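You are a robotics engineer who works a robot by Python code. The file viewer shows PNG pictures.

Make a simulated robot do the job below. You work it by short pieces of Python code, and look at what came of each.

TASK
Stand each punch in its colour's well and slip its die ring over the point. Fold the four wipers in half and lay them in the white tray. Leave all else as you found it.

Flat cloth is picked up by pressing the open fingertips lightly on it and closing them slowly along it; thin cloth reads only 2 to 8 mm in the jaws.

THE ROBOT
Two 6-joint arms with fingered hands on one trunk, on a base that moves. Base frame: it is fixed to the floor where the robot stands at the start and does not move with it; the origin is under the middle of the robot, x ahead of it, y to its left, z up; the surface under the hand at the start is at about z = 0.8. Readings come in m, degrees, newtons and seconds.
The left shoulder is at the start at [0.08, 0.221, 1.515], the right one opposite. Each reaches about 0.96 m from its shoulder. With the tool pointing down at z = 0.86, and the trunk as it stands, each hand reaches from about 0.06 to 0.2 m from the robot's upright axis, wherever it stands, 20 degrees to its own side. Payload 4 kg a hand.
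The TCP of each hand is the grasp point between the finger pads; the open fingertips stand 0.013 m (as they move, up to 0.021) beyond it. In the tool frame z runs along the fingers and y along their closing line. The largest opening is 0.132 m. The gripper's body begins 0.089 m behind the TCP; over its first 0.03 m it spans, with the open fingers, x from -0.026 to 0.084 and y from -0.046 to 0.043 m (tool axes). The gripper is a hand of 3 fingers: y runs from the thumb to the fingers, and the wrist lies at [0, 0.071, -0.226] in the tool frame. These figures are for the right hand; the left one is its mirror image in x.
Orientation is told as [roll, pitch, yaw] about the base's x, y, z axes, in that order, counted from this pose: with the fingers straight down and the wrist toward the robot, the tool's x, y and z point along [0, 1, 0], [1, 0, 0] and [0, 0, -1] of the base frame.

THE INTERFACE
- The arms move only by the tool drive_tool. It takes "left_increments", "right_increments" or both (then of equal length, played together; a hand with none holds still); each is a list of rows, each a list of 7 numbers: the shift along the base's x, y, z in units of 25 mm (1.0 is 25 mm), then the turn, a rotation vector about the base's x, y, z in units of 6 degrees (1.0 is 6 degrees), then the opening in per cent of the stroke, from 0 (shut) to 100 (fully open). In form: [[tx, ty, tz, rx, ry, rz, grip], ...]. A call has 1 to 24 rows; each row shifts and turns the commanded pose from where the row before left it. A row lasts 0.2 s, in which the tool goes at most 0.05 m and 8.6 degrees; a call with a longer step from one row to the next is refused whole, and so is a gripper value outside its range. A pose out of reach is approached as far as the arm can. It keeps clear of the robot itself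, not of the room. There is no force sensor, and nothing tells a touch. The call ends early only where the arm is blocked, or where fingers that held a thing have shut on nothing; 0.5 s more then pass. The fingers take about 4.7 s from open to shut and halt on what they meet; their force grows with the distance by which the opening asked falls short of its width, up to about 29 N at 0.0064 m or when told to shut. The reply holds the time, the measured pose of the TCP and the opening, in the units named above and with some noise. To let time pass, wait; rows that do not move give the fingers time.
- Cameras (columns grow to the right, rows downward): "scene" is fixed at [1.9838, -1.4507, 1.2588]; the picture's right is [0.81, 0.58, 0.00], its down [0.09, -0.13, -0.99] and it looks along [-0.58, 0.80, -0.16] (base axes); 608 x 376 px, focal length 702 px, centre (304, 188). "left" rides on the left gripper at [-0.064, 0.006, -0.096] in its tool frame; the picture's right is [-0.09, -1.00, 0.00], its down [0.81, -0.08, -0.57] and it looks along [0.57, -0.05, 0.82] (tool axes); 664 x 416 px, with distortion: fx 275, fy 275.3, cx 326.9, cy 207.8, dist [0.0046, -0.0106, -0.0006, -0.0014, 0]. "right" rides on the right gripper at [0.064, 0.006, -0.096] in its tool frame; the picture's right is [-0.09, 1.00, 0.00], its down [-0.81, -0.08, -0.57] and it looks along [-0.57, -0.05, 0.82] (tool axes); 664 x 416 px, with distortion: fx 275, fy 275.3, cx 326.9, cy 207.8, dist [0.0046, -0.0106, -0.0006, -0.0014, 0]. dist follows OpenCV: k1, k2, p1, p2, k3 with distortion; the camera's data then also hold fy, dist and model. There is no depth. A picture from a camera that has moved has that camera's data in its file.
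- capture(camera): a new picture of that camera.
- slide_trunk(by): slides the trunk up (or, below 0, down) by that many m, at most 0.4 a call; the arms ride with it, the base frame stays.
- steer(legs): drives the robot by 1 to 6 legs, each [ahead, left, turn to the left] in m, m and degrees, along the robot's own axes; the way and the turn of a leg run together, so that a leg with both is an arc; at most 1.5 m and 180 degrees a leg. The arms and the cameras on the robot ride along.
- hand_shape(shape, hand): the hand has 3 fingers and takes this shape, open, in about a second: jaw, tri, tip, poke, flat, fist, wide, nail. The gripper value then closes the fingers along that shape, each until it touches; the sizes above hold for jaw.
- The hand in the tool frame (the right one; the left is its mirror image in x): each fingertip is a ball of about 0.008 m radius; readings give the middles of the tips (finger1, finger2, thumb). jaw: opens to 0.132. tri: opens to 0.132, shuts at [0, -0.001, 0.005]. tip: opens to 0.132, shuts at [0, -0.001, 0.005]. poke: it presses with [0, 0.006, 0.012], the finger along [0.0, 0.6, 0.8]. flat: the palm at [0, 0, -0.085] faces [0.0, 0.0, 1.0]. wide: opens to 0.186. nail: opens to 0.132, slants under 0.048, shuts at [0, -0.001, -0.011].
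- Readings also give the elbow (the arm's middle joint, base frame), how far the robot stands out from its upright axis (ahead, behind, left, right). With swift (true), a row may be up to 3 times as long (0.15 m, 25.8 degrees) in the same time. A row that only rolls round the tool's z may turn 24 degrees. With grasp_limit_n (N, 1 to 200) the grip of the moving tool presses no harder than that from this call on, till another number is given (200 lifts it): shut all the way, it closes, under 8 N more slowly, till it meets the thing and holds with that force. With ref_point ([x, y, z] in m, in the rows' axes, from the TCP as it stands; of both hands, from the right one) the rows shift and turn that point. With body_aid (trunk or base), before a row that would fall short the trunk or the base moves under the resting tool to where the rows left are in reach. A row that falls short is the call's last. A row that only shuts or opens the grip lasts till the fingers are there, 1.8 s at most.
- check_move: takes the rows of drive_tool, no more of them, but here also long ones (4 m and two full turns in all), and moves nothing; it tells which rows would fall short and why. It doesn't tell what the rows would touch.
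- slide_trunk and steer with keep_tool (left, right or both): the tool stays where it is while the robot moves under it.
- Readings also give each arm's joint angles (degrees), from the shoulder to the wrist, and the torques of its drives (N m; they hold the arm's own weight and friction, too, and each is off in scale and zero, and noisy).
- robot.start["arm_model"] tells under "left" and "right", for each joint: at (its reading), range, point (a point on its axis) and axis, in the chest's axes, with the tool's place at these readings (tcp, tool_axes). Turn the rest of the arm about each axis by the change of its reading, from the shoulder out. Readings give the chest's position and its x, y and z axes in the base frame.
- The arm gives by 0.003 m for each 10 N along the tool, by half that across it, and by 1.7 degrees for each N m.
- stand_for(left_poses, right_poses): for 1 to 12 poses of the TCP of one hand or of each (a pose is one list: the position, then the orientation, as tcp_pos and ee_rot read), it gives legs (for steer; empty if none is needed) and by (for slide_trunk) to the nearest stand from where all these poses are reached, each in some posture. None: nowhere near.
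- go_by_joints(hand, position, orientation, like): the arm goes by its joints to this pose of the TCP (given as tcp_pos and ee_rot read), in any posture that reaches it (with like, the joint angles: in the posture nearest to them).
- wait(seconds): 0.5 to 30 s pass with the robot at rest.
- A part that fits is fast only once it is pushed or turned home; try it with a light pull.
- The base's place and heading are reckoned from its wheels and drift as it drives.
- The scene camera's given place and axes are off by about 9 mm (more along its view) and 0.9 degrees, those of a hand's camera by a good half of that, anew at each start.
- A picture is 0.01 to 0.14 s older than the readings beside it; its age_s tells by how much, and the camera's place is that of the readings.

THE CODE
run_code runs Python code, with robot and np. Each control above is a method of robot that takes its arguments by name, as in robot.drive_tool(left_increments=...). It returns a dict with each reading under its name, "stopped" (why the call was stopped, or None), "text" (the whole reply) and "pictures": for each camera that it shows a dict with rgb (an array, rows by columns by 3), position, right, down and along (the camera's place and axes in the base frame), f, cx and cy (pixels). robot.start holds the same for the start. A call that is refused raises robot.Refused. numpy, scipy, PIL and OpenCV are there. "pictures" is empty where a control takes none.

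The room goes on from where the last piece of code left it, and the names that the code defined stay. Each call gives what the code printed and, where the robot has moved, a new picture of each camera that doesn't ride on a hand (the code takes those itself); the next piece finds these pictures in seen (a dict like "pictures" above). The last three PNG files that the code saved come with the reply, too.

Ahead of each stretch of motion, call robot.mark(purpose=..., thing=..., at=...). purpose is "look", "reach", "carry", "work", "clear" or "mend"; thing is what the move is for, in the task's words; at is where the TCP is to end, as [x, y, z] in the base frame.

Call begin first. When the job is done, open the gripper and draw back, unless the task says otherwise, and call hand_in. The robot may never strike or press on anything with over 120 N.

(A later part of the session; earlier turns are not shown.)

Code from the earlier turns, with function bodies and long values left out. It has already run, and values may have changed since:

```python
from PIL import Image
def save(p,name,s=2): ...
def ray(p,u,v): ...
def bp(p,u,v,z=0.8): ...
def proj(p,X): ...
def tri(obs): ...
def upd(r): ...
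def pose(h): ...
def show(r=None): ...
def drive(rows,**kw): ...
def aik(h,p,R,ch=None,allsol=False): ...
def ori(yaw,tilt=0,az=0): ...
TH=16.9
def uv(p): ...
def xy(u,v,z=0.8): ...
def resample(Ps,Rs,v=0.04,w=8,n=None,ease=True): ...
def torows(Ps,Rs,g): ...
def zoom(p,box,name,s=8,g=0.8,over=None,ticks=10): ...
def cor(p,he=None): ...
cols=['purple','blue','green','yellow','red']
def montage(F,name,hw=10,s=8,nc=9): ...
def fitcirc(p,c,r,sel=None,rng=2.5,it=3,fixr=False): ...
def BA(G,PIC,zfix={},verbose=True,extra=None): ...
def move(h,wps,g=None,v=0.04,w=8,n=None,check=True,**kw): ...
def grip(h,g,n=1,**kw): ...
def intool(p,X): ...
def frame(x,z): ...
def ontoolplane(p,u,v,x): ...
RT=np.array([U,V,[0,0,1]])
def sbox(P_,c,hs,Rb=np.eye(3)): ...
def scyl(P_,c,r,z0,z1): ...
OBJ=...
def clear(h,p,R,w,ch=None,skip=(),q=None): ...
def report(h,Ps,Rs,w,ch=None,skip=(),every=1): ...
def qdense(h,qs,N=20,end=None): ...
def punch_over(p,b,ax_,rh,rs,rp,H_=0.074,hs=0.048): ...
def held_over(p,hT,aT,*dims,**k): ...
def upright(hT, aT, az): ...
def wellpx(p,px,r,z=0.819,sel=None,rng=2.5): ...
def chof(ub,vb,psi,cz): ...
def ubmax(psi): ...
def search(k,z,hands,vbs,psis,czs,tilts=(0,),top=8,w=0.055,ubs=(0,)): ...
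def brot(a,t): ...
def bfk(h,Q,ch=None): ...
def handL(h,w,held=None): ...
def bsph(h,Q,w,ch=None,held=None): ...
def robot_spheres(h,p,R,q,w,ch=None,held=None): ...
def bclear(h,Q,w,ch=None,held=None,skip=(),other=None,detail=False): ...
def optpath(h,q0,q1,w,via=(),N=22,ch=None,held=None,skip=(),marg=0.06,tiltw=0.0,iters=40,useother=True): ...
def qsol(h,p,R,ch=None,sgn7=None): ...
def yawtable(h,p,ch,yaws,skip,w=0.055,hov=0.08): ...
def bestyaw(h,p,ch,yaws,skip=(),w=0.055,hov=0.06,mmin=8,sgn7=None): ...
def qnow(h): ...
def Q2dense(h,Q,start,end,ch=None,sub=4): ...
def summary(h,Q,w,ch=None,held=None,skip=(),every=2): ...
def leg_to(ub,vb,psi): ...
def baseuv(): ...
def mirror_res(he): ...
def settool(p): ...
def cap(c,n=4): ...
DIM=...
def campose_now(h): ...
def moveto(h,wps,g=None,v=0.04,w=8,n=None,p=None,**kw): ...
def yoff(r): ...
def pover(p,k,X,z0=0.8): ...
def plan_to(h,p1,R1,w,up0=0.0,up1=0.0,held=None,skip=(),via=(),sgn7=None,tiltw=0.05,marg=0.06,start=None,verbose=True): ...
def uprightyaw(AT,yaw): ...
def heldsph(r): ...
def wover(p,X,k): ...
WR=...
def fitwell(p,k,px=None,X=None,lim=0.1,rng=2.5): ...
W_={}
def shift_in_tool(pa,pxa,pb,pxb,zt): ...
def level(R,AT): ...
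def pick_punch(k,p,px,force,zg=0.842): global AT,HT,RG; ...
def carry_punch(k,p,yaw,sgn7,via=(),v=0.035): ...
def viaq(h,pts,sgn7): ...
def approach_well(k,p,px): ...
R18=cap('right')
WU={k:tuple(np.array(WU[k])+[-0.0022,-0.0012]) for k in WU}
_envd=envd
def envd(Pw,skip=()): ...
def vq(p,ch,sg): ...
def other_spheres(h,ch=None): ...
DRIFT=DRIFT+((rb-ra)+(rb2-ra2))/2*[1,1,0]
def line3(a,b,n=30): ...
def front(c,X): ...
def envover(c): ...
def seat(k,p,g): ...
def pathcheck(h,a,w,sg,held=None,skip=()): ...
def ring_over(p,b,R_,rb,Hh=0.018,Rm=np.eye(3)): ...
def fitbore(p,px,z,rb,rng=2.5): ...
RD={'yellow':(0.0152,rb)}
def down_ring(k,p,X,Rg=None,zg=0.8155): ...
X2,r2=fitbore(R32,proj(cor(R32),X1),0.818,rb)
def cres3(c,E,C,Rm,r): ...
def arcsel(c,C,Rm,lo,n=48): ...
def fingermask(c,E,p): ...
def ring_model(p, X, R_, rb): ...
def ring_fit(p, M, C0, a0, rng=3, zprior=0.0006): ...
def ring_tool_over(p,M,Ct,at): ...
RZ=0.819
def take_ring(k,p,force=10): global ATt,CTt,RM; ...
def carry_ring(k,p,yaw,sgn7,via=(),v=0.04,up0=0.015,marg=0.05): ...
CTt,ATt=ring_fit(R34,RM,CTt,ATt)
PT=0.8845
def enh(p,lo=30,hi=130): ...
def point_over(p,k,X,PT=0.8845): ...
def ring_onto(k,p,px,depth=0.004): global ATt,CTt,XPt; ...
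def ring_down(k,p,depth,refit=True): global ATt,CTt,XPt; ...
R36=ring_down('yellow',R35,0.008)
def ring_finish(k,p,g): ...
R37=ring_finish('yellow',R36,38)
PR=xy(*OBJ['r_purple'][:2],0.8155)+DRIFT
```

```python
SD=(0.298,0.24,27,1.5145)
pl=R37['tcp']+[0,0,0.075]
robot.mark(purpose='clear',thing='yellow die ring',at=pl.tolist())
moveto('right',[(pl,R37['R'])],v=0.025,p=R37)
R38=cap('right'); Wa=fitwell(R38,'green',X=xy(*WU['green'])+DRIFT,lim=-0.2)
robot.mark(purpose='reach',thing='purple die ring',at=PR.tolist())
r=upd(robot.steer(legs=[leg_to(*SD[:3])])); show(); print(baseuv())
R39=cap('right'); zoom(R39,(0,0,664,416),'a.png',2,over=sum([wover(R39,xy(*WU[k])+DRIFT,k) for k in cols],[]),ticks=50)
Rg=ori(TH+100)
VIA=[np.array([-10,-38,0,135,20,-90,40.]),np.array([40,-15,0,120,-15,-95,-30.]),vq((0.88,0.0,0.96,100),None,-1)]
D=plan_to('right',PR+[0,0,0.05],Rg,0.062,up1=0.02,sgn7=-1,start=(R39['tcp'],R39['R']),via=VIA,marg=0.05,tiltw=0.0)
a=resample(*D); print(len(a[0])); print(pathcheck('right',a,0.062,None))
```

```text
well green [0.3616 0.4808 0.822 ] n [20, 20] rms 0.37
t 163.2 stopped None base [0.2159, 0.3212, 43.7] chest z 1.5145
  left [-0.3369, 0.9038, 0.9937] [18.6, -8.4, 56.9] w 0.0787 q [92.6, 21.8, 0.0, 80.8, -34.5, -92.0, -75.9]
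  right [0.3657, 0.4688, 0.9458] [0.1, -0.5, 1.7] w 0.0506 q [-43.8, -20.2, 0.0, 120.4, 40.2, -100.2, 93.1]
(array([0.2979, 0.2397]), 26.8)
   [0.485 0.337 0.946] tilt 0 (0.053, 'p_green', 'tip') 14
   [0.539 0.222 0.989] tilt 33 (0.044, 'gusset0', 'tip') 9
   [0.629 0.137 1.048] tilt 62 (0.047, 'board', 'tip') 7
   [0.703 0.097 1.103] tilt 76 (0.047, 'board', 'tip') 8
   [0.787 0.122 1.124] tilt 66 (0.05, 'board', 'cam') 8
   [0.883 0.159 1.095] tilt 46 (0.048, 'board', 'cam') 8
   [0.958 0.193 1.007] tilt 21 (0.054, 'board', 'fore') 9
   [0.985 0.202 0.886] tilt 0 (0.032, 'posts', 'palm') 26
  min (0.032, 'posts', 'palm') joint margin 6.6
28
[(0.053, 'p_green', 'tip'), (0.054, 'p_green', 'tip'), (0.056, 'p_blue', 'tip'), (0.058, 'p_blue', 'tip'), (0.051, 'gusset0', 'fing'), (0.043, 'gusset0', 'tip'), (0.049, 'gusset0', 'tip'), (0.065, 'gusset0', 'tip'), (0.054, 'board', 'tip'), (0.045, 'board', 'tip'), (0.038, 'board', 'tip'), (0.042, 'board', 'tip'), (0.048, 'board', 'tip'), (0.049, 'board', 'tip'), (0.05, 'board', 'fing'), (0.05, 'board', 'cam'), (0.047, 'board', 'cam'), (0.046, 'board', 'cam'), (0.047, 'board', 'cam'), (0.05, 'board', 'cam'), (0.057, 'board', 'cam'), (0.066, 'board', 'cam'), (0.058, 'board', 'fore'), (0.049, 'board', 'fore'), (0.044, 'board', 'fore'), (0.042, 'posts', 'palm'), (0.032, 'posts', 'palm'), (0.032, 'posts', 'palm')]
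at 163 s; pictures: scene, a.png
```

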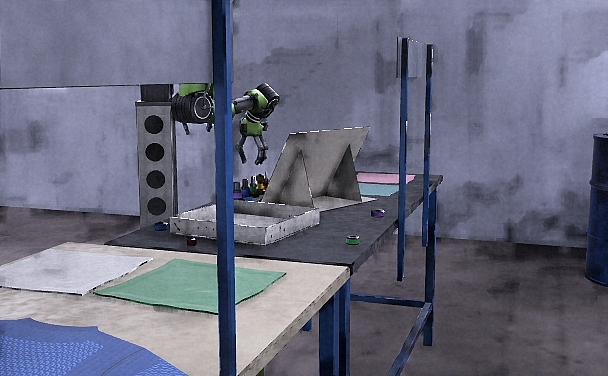

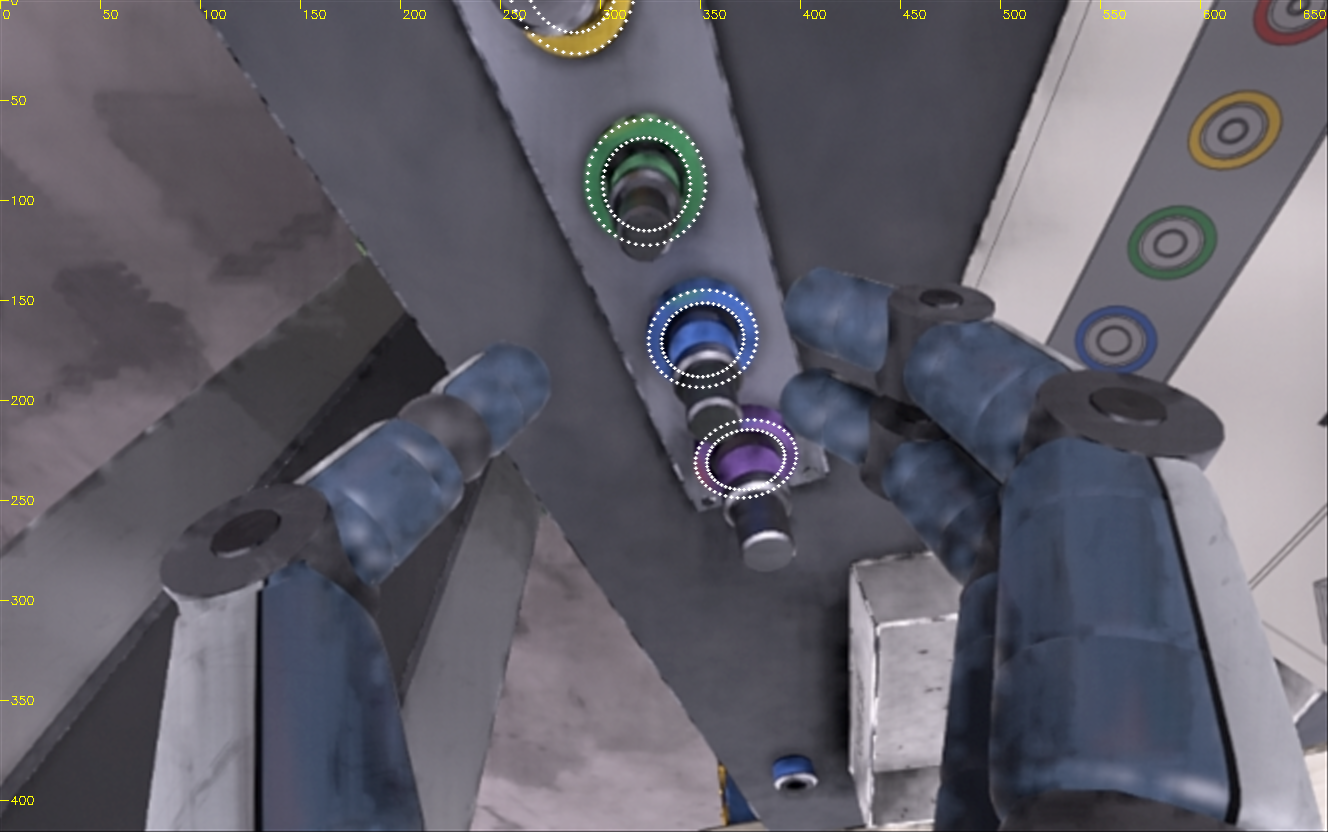

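```python
D=plan_to('right',PR+[0,0,0.05],Rg,0.062,up1=0.02,sgn7=-1,start=(R39['tcp'],R39['R']),via=VIA,marg=0.075,tiltw=0.0)
a=resample(*D); pc=pathcheck('right',a,0.062,None); print(len(a[0]),[x[0] for x in pc])
rows=torows(*a,47)
t=robot.check_move(right_increments=rows[:24])['text']; print(t)
if min(pc)[0]>0.03 and 'every row' in t:
    drive({'right':rows}); show()
    R40=cap('right'); zoom(R40,(270,90,400,210),'a.png',8,over=ring_over(R40,np.r_[PR[:2],0.8],*RD['purple'],Hh=0.019)); zoom(R40,(0,0,664,416),'b.png',2,over=envover(cor(R40)),ticks=50)
```

```text
[0.485 0.337 0.946] tilt 0 (0.053, 'p_green', 'tip') 14
   [0.517 0.186 0.984] tilt 24 (0.072, 'p_purple', 'tip') 8
   [0.595 0.065 1.011] tilt 51 (0.074, 'board', 'tip') 8
   [0.672 0.031 1.086] tilt 73 (0.072, 'board', 'fing') 8
   [0.743 0.102 1.138] tilt 75 (0.069, 'board', 'cam') 7
   [0.827 0.18  1.149] tilt 57 (0.073, 'board', 'cam') 8
   [0.919 0.223 1.083] tilt 31 (0.072, 'board', 'cam') 8
   [0.985 0.202 0.886] tilt 0 (0.032, 'posts', 'palm') 26
  min (0.032, 'posts', 'palm') joint margin 6.8
30 [0.053, 0.061, 0.065, 0.071, 0.072, 0.074, 0.076, 0.07, 0.072, 0.076, 0.075, 0.073, 0.072, 0.071, 0.073, 0.07, 0.068, 0.07, 0.072, 0.073, 0.074, 0.075, 0.073, 0.071, 0.07, 0.056, 0.046, 0.041, 0.032, 0.032]
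every row is in reach
right fingertips at the last pose, as now bent (base frame): [[0.816, 0.523, 1.026], [0.837, 0.531, 1.034], [0.851, 0.465, 1.034]]
t 170.2 stopped None base [0.2159, 0.321, 43.7] chest z 1.5145
  left [-0.3362, 0.9025, 0.9948] [18.7, -8.4, 56.9] w 0.0787 q [92.7, 21.9, 0.0, 80.6, -34.4, -91.9, -75.9]
  right [0.8832, 0.4837, 0.8653] [0.0, 0.1, 116.8] w 0.0614 q [6.2, 28.3, 0.0, 49.2, -39.3, -87.2, -73.8]
at 170 s; pictures: scene, a.png, b.png
```

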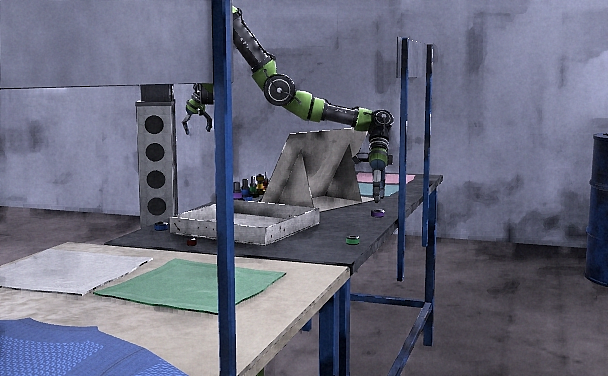

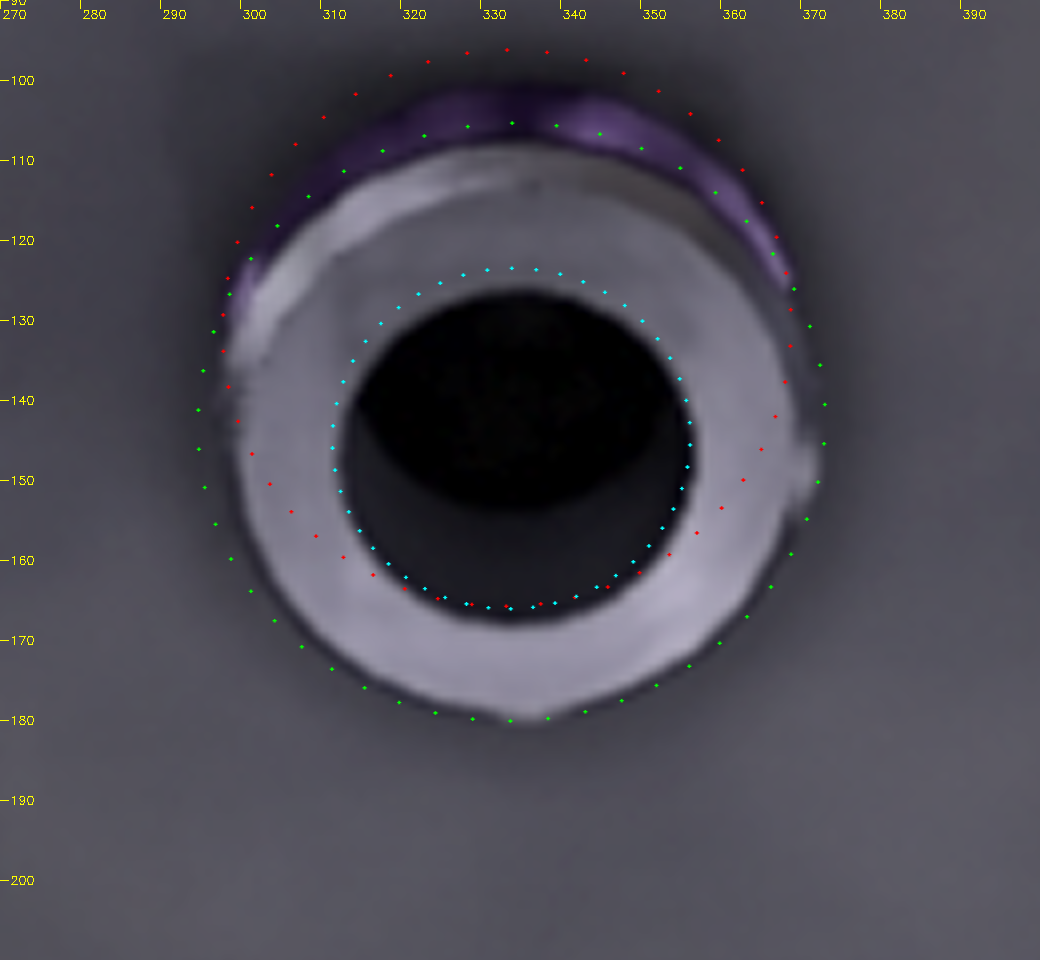

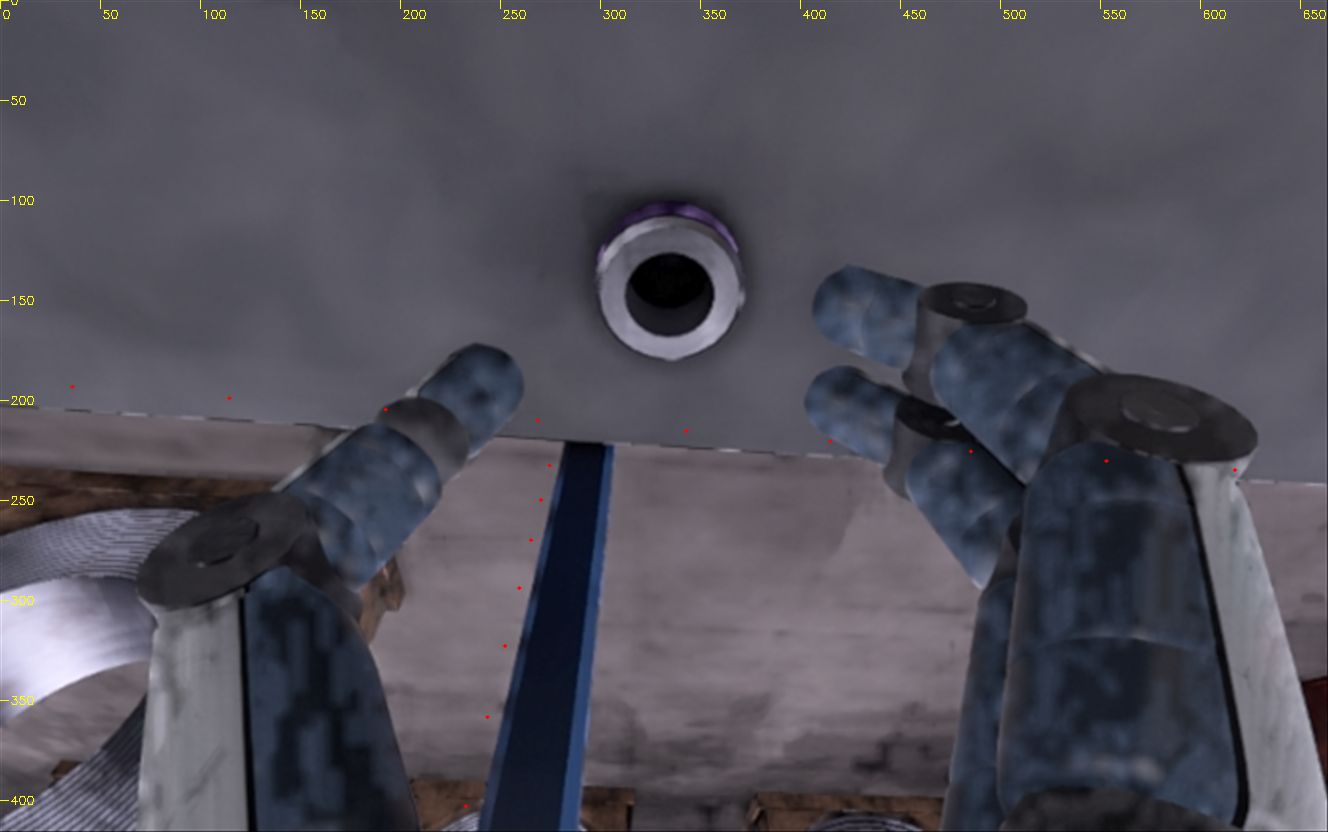

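```python
X1,rb=fitbore(R40,(334.8,147.3),RZ,0.0121); RD['purple']=(0.021,rb)
R41=down_ring('purple',R40,X1)
X2,r2=fitbore(R41,proj(cor(R41),X1),RZ,rb); print(tri([(cor(R40),*proj(cor(R40),X1)),(cor(R41),*proj(cor(R41),X2))]),intool(R41,X2))
if np.linalg.norm(intool(R41,X2)[:2]-[0,0.0005])<0.002: R42=take_ring('purple',R41,12)
```

```text
bore [0.8847 0.4859 0.819 ] 0.01235 48 0.11
Traceback (most recent call last):
  File "code105", line 3, in <module>
    R41=down_ring('purple',R40,X1)
  File "code93", line 10, in down_ring
    print(bclear(h,qsol(h,tg,Rg)[None],ST['r'][h+'_gripper_width'],skip=['r_'+k,'table'],detail=True))
                   ~~~~^^^^^^^^^
  File "code50", line 4, in qsol
    assert s,('no ik',aik(h,p,R,ch)); return max(s,key=lambda x:x[0])[1]
           ^
AssertionError: ('no ik', (-99, None))
at 170 s; pictures: none, as the robot has not moved
```

```python
def plan2(pa,pxa,pb,pxb):
    A_=[];b_=[]
    for p,px in [(pa,pxa),(pb,pxb)]:
        c=cor(p); d=uv(ray(c,*px))[:2]; o=uv(c['position']-DRIFT)[:2]; n=np.array([-d[1],d[0]]); A_.append(n); b_.append(n@o)
    return np.linalg.solve(A_,b_)
print(plan2(R40,(259,320),R18,(454,330)),plan2(R40,(299,320),R18,(476,330)))
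def envd(Pw,skip=()):
    D=_envd(Pw,skip)
    if 'posts' in D:
        P_=(Pw-DRIFT)@RT.T
        D['posts']=np.min([sbox(P_,np.array([1.072,v,1.0]),np.array([0.016,hv,0.4])) for v,hv in((0.178,0.018),(0.665,0.02))]+[sbox(P_,np.array([1.05,0.41,1.3]),np.array([0.015,0.32,0.07]))],0)
    return D
for yaw in [100,104,108,112,116]:
    m,q=aik('right',np.r_[X1[:2],0.8155],ori(TH+yaw)); print(yaw,round(m,1),None if q is None else (q.round(0),bclear('right',q[None],0.062,skip=['r_purple','table','board'],detail=True),bclear('right',q[None],0.062,skip=['r_purple','table','posts'],detail=True)))
```

```text
[1.0699 0.1676] [1.0677 0.1901]
100 -99 None
104 20.4 (array([  6.,  38.,   0.,  22., -42., -72., -65.]), [(0.034, 'posts', 'palm')], [(0.055, 'board', 'fore')])
108 25.7 (array([  6.,  35.,   0.,  28., -43., -71., -70.]), [(0.032, 'posts', 'palm')], [(0.044, 'board', 'fore')])
112 29.5 (array([  6.,  33.,   0.,  32., -43., -70., -74.]), [(0.031, 'posts', 'palm')], [(0.036, 'board', 'fore')])
116 32.7 (array([  6.,  31.,   0.,  35., -44., -69., -77.]), [(0.03, 'posts', 'palm')], [(0.029, 'board', 'fore')])
at 170 s; pictures: none, as the robot has not moved
```

```python
R41=down_ring('purple',R40,X1,Rg=ori(TH+109))
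X2,r2=fitbore(R41,proj(cor(R41),X1),RZ,rb); print(tri([(cor(R40),*proj(cor(R40),X1)),(cor(R41),*proj(cor(R41),X2))]),intool(R41,X2))
if np.linalg.norm(intool(R41,X2)[:2]-[0,0.0005])<0.002: R42=take_ring('purple',R41,12)
```

```text
[(0.032, 'posts', 'palm')]
tcp err [ 0.0003 -0.0006  0.0001]
bore [0.885  0.4859 0.819 ] 0.01242 48 0.1
(array([0.8845, 0.4857, 0.8198]), [array([-0.2,  0.1]), array([ 0.3, -0.1])]) [-0.0004  0.001  -0.0034]
bore [0.885  0.4859 0.819 ] 0.01242 48 0.1
  edge 0 0.01242 0 48 0.1
  edge 1 0.01908 0 28 0.22
  edge 2 0.021 0.00228 17 0.2
  edge 3 0.021 0.01693 16 0.43
[-0.0004  0.001  -0.0034]
[[0.0119, 0.0259, 0.0055], [-0.0125, 0.0253, 0.0053], [-0.0005, -0.0264, 0.0039]] 0.0363
ring in tool [-0.0002  0.0017 -0.0037] [-0.0038  0.0079 -1.    ] n [48, 21, 13, 17] rms 0.23
t 175.2 stopped None base [0.2159, 0.321, 43.7] chest z 1.5145
  left [-0.3356, 0.9026, 0.995] [18.7, -8.4, 56.9] w 0.0787 q [92.6, 21.8, 0.0, 80.7, -34.4, -92.0, -75.9]
  right [0.8839, 0.4845, 0.8467] [-0.1, -0.1, 125.9] w 0.0354 q [6.1, 27.2, 0.0, 47.8, -40.7, -79.5, -78.8]
ring in tool [ 0.0001  0.0018 -0.0039] [-0.0146  0.0149 -0.9998] n [48, 20, 14, 16] rms 0.28
at 175 s; pictures: scene, a.png
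```

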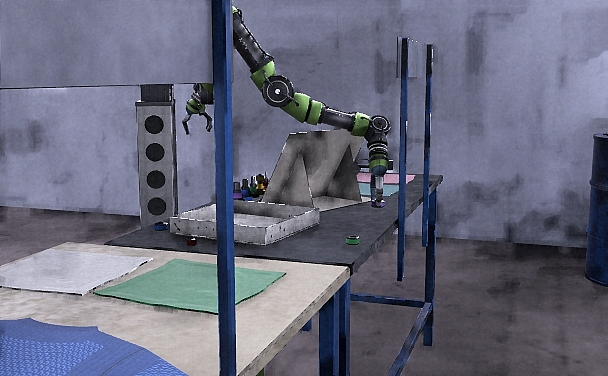

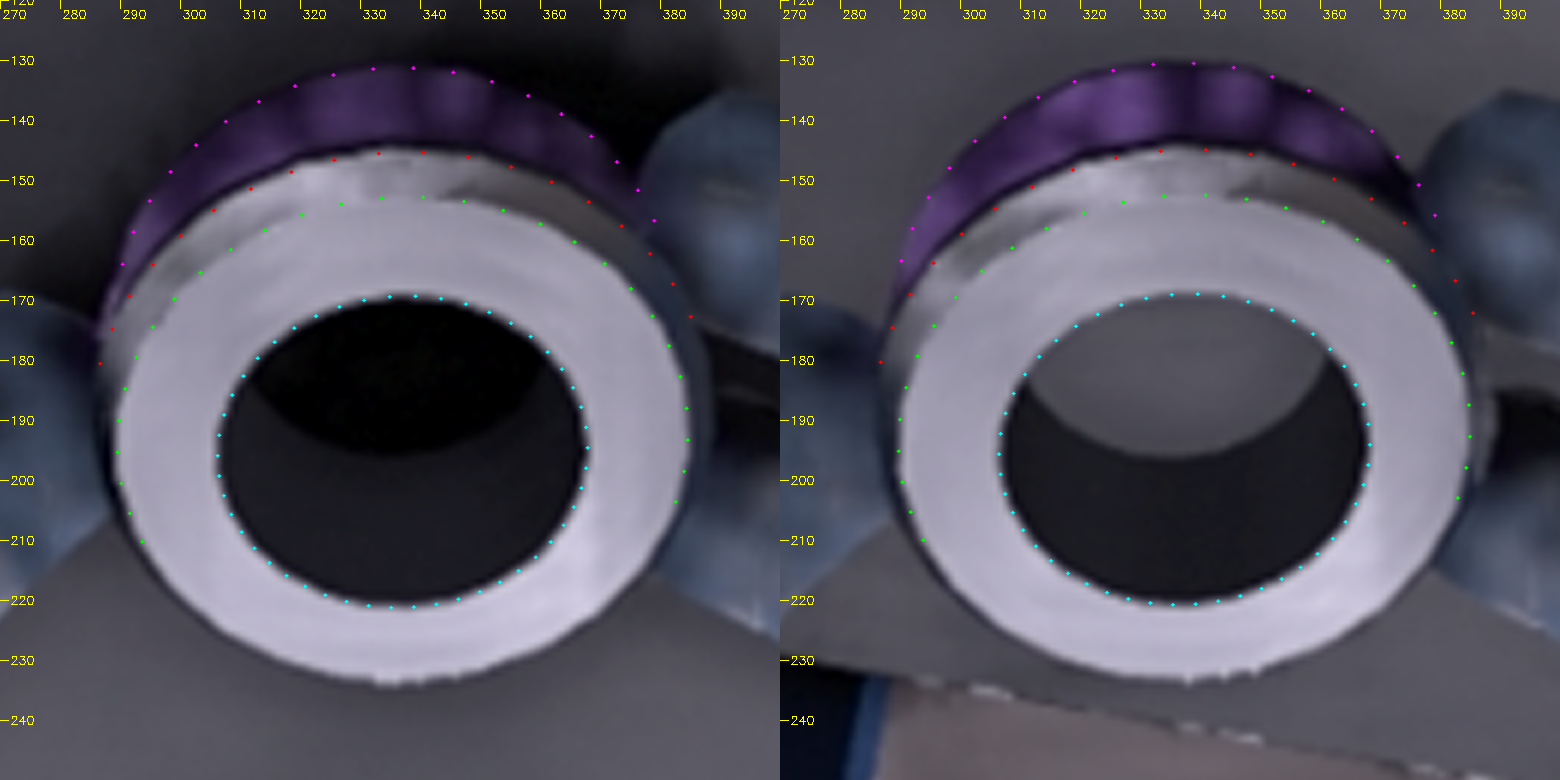

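```python
VIA=[vq((0.92,0.03,0.97,115),None,-1),vq((0.68,-0.03,0.96,140),None,-1),vq((0.52,0.1,0.95,185),None,-1)]
a,mc=carry_ring('purple',R42,195,-1,via=VIA,up0=0.035,marg=0.06)
print(pathcheck('right',a,0.04,-1,held=[(0.005,0.021)]))
```

```text
Traceback (most recent call last):
  File "code108", line 2, in <module>
    VIA=[vq((0.92,0.03,0.97,115),None,-1),vq((0.68,-0.03,0.96,140),None,-1),vq((0.52,0.1,0.95,185),None,-1)]
                                                                            ~~^^^^^^^^^^^^^^^^^^^^^^^^^^^^^
  File "code78", line 10, in vq
    def vq(p,ch,sg): return qsol('right',xy(*p[:3])+DRIFT,ori(TH+p[3],*(p[4:] or (0,0))),ch,sg)
                            ~~~~^^^^^^^^^^^^^^^^^^^^^^^^^^^^^^^^^^^^^^^^^^^^^^^^^^^^^^^^^^^^^^^
  File "code50", line 4, in qsol
    assert s,('no ik',aik(h,p,R,ch)); return max(s,key=lambda x:x[0])[1]
           ^
AssertionError: ('no ik', (np.float64(-0.5021315254936098), array([-107.5021,  -59.4308,    0.    ,  136.063 ,  -30.9198, -102.793 ,  -50.4373])))
at 175 s; pictures: none, as the robot has not moved
```

```python
VIA=[vq((0.92,0.03,0.97,115),None,-1),vq((0.68,-0.03,0.96,130),None,-1)]
a,mc=carry_ring('purple',R42,185,-1,via=VIA,up0=0.035,marg=0.06)
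print(pathcheck('right',a,0.04,-1,held=[(0.005,0.021)])); print(np.array([qsol('right',p,R,None,-1) for p,R in zip(*a)]).round(0))
```

```text
[0.986 0.202 0.882] tilt 0 (0.032, 'posts', 'palm') 30
   [0.926 0.2   1.009] tilt 15 (0.057, 'board', 'fore') 9
   [0.853 0.131 1.072] tilt 22 (0.072, 'board', 'knuck') 8
   [0.77  0.059 1.111] tilt 27 (0.059, 'board', 'fing') 12
   [0.686 0.041 1.094] tilt 30 (0.059, 'board', 'fing') 8
   [0.616 0.082 1.037] tilt 24 (0.06, 'board', 'knuck') 8
   [0.555 0.147 0.989] tilt 12 (0.065, 'board', 'knuck') 9
   [0.489 0.223 0.942] tilt 1 (0.032, 'p_purple', 'held') 16
  min (0.032, 'p_purple', 'held') joint margin 7.7
24 min (0.035, 'p_purple', 'held') end (0.02, 'p_purple', 'held')
[(0.021, 'table', 'held'), (0.032, 'posts', 'palm'), (0.036, 'posts', 'palm'), (0.045, 'board', 'fore'), (0.05, 'board', 'fore'), (0.056, 'board', 'fore'), (0.062, 'board', 'fore'), (0.07, 'board', 'fore'), (0.071, 'board', 'knuck'), (0.067, 'board', 'knuck'), (0.061, 'board', 'fing'), (0.056, 'board', 'fing'), (0.054, 'board', 'fing'), (0.055, 'board', 'fing'), (0.061, 'board', 'fing'), (0.071, 'board', 'held'), (0.064, 'board', 'knuck'), (0.057, 'board', 'knuck'), (0.057, 'board', 'knuck'), (0.062, 'board', 'fing'), (0.071, 'board', 'fing'), (0.053, 'p_purple', 'held'), (0.035, 'p_purple', 'held'), (0.02, 'p_purple', 'held')]
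[[   6.   29.    0.   45.  -41.  -78.  -78.]
 [   6.   27.    0.   51.  -41.  -82.  -81.]
 [   4.   26.    0.   59.  -42.  -89.  -86.]
 [   2.   25.    0.   65.  -46.  -96.  -91.]
 [  -1.   23.    0.   73.  -50. -102.  -97.]
 [  -2.   19.    0.   82.  -54. -105. -104.]
 [  -3.   15.    0.   91.  -58. -107. -110.]
 [  -2.   11.    0.  100.  -61. -107. -117.]
 [  -2.    7.    0.  108.  -63. -107. -122.]
 [  -1.    2.    0.  116.  -65. -106. -127.]
 [  -1.   -3.    0.  122.  -66. -105. -131.]
 [  -0.   -8.    0.  129.  -67. -104. -135.]
 [  -1.  -13.    0.  135.  -67. -102. -138.]
 [  -4.  -20.    0.  138.  -67. -102. -137.]
 [ -10.  -27.    0.  139.  -66. -103. -133.]
 [ -17.  -31.    0.  139.  -64. -104. -128.]
 [ -26.  -36.    0.  139.  -60. -106. -121.]
 [ -36.  -39.    0.  139.  -55. -107. -114.]
 [ -45.  -40.    0.  139.  -50. -107. -107.]
 [ -55.  -41.    0.  137.  -46. -107. -100.]
 [ -64.  -41.    0.  136.  -42. -105.  -93.]
 [ -72.  -40.    0.  133.  -40. -103.  -87.]
 [ -80.  -38.    0.  130.  -39. -100.  -81.]
 [ -82.  -38.    0.  128.  -39.  -98.  -79.]]
at 175 s; pictures: none, as the robot has not moved
```

```python
import inspect
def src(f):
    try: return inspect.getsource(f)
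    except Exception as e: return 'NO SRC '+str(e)
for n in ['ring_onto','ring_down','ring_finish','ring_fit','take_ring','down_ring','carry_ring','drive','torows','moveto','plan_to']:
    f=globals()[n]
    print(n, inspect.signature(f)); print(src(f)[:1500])
print(pose('right'))
```

```text
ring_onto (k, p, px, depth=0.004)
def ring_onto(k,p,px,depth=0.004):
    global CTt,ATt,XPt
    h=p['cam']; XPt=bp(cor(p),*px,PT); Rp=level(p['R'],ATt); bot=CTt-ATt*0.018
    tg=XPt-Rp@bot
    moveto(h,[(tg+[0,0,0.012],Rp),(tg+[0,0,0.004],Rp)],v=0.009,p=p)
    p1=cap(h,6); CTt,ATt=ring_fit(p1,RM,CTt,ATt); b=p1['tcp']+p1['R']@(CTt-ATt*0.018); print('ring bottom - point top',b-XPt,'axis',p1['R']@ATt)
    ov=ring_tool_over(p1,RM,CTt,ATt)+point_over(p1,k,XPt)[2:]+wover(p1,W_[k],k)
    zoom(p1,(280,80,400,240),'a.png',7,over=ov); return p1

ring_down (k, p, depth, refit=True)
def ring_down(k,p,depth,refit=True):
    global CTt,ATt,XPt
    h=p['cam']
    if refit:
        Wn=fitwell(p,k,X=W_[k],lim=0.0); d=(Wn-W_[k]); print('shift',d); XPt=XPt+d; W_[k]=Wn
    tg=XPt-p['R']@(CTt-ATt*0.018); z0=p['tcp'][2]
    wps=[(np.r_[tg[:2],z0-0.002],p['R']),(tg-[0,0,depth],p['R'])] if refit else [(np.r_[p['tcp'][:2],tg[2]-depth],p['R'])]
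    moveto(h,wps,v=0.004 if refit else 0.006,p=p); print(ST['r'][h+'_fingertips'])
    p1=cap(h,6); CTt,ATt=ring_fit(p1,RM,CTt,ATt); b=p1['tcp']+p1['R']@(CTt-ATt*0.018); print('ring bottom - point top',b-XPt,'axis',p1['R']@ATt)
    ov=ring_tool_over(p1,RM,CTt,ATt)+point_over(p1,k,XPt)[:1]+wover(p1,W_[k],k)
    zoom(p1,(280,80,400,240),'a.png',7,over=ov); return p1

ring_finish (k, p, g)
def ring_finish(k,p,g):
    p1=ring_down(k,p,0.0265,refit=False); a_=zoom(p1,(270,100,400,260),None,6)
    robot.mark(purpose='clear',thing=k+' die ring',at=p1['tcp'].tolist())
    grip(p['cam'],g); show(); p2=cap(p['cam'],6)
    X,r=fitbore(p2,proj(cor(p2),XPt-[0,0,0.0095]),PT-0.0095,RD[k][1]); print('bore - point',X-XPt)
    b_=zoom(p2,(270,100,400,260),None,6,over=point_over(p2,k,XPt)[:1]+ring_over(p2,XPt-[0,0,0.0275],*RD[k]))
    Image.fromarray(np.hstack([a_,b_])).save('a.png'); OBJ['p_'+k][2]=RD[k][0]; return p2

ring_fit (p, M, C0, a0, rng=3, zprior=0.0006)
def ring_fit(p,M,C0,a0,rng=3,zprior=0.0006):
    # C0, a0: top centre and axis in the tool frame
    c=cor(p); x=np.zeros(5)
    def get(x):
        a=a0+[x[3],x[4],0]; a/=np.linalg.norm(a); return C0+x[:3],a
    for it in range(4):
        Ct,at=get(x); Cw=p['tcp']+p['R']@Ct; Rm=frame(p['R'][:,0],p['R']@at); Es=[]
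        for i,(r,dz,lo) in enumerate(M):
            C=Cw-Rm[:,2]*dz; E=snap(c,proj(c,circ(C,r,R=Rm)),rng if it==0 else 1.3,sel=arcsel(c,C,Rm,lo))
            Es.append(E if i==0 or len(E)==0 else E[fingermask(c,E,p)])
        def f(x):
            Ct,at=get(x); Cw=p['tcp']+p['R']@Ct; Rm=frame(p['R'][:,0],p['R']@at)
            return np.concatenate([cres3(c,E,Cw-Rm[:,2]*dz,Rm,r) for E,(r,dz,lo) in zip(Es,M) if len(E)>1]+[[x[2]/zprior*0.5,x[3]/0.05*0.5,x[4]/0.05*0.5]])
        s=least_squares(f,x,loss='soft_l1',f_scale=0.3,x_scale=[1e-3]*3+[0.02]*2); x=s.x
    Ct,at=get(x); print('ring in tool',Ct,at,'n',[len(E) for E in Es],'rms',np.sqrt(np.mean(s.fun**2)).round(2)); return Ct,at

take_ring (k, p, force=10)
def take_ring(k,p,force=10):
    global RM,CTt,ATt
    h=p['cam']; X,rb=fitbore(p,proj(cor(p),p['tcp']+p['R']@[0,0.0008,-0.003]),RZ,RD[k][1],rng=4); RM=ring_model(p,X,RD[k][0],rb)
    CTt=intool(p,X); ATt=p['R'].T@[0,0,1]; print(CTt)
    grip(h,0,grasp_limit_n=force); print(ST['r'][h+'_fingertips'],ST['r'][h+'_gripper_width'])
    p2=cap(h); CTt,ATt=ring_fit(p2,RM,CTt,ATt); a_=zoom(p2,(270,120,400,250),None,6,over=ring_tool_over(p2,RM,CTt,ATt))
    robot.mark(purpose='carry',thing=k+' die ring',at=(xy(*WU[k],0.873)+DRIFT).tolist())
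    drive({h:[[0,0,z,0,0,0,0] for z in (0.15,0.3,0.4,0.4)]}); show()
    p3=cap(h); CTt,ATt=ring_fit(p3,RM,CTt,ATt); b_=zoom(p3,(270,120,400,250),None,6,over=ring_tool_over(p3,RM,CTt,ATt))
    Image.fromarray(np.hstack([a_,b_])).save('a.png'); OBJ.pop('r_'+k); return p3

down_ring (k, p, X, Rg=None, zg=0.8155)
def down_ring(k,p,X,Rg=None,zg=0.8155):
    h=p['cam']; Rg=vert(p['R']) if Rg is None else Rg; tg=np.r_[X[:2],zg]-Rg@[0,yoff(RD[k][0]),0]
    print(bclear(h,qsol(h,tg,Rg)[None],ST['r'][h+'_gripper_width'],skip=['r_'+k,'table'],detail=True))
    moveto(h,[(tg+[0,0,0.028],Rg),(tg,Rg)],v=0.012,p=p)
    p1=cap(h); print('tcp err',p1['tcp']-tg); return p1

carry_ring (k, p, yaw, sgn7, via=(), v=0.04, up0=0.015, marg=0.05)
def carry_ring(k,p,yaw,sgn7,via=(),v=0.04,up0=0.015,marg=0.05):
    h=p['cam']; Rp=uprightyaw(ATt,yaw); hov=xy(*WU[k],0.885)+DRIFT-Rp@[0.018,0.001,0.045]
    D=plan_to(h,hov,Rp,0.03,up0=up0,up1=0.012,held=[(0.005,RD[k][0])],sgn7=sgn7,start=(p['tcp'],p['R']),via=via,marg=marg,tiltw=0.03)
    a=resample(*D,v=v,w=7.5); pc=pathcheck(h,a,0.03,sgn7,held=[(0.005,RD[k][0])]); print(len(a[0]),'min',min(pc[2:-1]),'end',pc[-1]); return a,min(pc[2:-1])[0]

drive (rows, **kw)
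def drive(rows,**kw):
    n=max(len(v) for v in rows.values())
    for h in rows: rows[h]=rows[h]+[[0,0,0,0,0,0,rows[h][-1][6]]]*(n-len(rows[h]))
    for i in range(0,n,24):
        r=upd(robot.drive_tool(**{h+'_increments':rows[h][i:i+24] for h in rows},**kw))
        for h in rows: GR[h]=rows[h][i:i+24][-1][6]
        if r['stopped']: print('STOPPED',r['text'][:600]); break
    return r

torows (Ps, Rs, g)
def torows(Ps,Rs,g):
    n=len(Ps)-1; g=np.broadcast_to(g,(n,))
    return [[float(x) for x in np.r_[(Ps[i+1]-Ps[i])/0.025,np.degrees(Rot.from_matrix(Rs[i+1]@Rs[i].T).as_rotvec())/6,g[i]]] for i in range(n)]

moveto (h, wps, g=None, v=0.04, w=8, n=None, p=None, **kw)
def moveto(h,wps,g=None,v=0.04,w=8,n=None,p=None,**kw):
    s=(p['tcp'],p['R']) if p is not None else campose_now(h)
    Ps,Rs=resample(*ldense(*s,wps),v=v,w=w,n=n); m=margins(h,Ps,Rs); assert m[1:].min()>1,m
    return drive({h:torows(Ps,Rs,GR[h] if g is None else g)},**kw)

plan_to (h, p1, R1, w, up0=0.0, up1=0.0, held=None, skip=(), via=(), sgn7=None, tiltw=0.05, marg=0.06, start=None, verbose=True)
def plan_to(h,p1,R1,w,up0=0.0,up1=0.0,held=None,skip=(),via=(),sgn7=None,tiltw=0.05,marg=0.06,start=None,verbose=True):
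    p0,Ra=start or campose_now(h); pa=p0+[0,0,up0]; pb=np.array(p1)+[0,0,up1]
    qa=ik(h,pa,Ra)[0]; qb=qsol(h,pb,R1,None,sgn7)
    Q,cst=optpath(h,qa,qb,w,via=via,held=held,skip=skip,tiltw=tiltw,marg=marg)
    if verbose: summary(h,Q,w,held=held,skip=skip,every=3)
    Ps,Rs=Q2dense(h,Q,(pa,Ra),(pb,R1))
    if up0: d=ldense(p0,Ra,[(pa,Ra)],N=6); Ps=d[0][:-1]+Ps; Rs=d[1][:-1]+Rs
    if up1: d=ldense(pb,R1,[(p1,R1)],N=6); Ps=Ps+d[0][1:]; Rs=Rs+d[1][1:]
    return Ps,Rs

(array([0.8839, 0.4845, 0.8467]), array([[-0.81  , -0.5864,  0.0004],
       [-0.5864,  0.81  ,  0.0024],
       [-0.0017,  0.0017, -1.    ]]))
at 175 s; pictures: none, as the robot has not moved
```

```python
print(len(a[0]), a[0][0], a[0][-1])
robot.mark(purpose='carry',thing='purple die ring',at=(xy(*WU['purple'],0.873)+DRIFT).tolist())
drive({'right':torows(*a,0)}); show()
R43=cap('right',6); CTt,ATt=ring_fit(R43,RM,CTt,ATt)
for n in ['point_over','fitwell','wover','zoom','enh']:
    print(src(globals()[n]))
Xg=xy(*WU['purple'],PT)+DRIFT
print(proj(cor(R43),Xg))
save(R43,'b.png') if 'save' in globals() else None
zoom(R43,(250,40,430,240),'a.png',5,over=ring_tool_over(R43,RM,CTt,ATt)+point_over(R43,'purple',Xg),ticks=10)
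```

```text
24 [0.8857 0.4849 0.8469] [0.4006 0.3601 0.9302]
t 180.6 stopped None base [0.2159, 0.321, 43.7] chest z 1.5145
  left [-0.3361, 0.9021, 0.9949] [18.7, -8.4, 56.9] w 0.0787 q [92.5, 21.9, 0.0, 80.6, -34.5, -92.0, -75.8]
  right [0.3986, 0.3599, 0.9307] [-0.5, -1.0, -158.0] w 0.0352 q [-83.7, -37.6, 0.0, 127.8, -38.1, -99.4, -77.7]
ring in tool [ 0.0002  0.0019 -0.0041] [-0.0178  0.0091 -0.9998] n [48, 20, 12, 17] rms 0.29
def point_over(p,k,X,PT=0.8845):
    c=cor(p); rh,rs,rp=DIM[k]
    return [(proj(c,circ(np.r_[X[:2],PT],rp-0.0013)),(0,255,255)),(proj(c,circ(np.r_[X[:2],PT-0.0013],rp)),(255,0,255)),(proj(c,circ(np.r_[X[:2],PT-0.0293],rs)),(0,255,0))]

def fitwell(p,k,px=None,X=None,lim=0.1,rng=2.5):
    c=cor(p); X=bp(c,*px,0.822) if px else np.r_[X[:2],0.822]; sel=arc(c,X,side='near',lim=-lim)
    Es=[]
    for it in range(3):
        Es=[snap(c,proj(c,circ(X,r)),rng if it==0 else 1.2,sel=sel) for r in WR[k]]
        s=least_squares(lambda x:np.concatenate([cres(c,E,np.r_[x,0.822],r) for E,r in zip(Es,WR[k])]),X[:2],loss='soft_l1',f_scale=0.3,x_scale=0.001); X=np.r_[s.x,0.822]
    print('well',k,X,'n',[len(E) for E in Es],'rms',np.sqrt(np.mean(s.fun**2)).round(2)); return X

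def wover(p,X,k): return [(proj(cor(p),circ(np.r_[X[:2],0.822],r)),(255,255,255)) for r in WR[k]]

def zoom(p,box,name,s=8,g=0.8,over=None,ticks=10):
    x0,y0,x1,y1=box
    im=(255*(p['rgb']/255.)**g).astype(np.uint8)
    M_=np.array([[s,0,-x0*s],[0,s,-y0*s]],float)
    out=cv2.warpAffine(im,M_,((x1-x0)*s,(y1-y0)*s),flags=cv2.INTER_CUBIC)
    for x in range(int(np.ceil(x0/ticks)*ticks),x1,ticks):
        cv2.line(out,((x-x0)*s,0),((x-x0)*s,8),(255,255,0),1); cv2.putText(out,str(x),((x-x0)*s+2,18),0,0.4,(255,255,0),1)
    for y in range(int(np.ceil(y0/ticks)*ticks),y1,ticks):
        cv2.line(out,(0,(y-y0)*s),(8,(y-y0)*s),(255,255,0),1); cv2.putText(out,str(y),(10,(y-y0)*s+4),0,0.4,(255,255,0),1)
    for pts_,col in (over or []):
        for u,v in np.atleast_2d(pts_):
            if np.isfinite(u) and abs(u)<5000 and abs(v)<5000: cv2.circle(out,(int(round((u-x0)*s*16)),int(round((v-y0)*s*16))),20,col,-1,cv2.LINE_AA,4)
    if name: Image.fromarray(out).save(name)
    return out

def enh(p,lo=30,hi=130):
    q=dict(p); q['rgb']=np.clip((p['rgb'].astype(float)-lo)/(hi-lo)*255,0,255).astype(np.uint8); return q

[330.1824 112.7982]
at 181 s; pictures: scene, b.png, a.png
```

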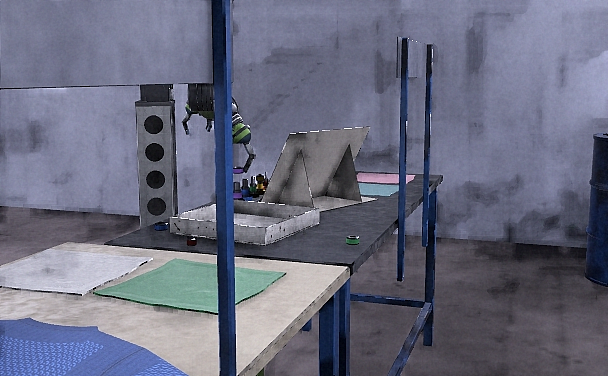

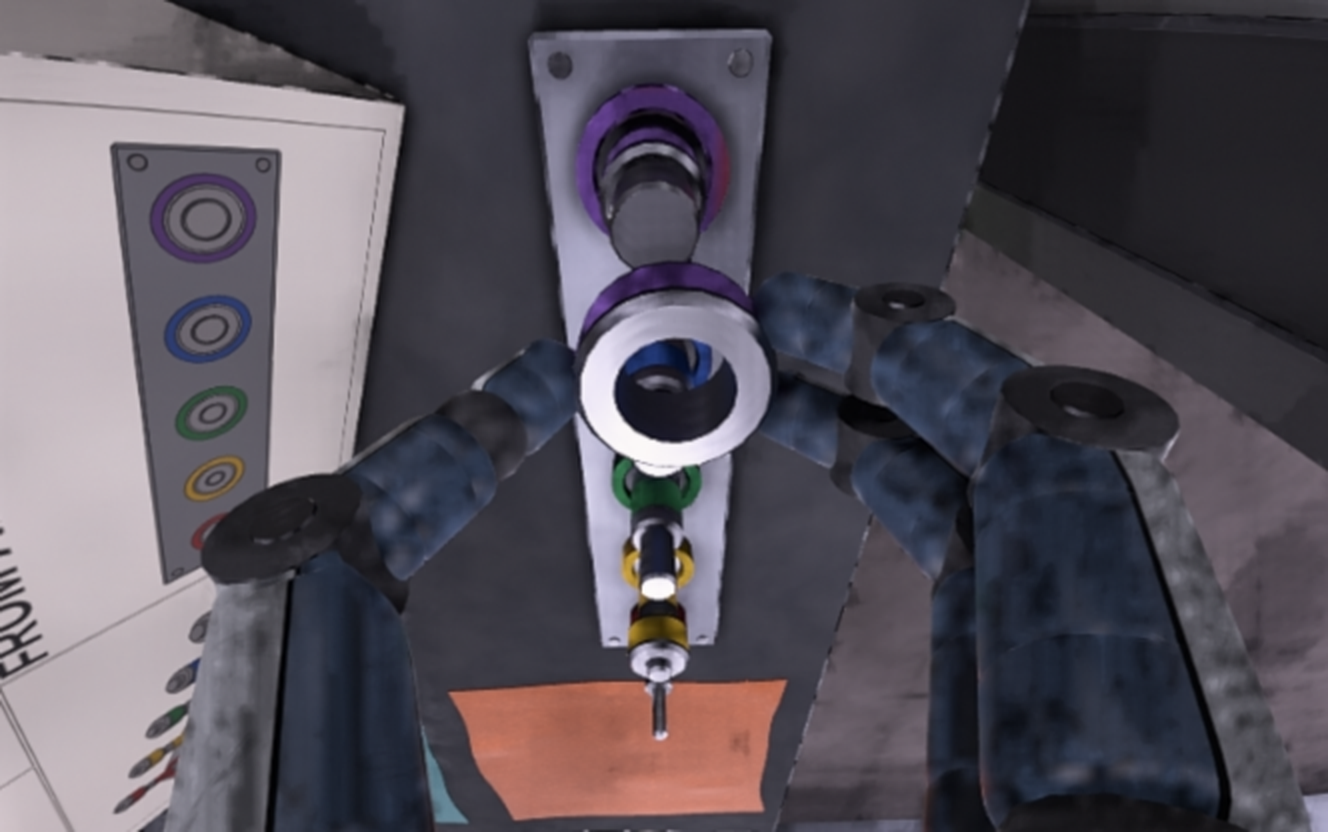

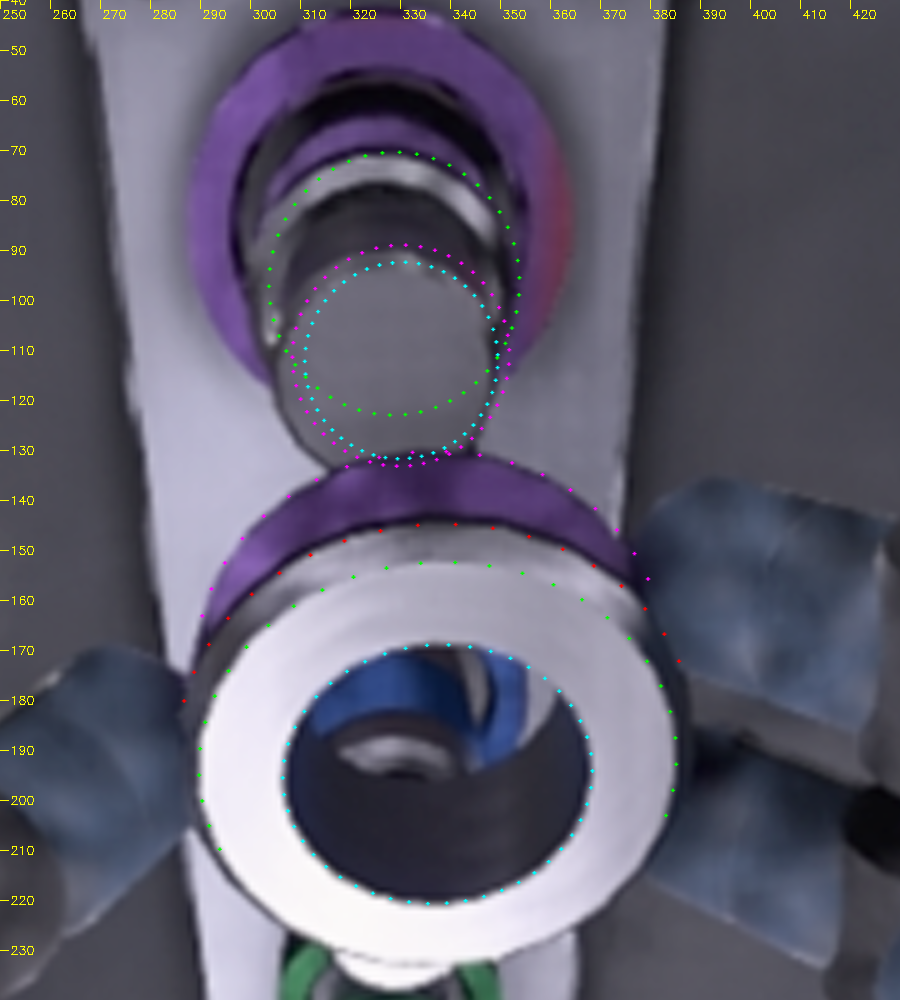

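```python
print(DIM['purple'],RD,WR['purple'])
W_['purple']=fitwell(R43,'purple',px=(326,83),lim=0.4)
Xg=bp(cor(R43),327.2,113.3,PT); print(Xg, Xg-W_['purple'])
zoom(enh(R43,40,170),(280,35,380,145),'a.png',9,over=point_over(R43,'purple',Xg)+wover(R43,W_['purple'],'purple'),ticks=5)
zoom(enh(R43,60,130),(295,75,360,145),'b.png',14,ticks=5)
```

```text
(0.018, 0.015, 0.0112) {'yellow': (0.0152, np.float64(0.00644338550359786)), 'purple': (0.021, np.float64(0.012349965097834476))} (0.0202, 0.0262)
well purple [0.4069 0.3441 0.822 ] n [16, 21] rms 0.55
[0.4069 0.3441 0.8845] [-0.      0.      0.0625]
at 181 s; pictures: a.png, b.png
```

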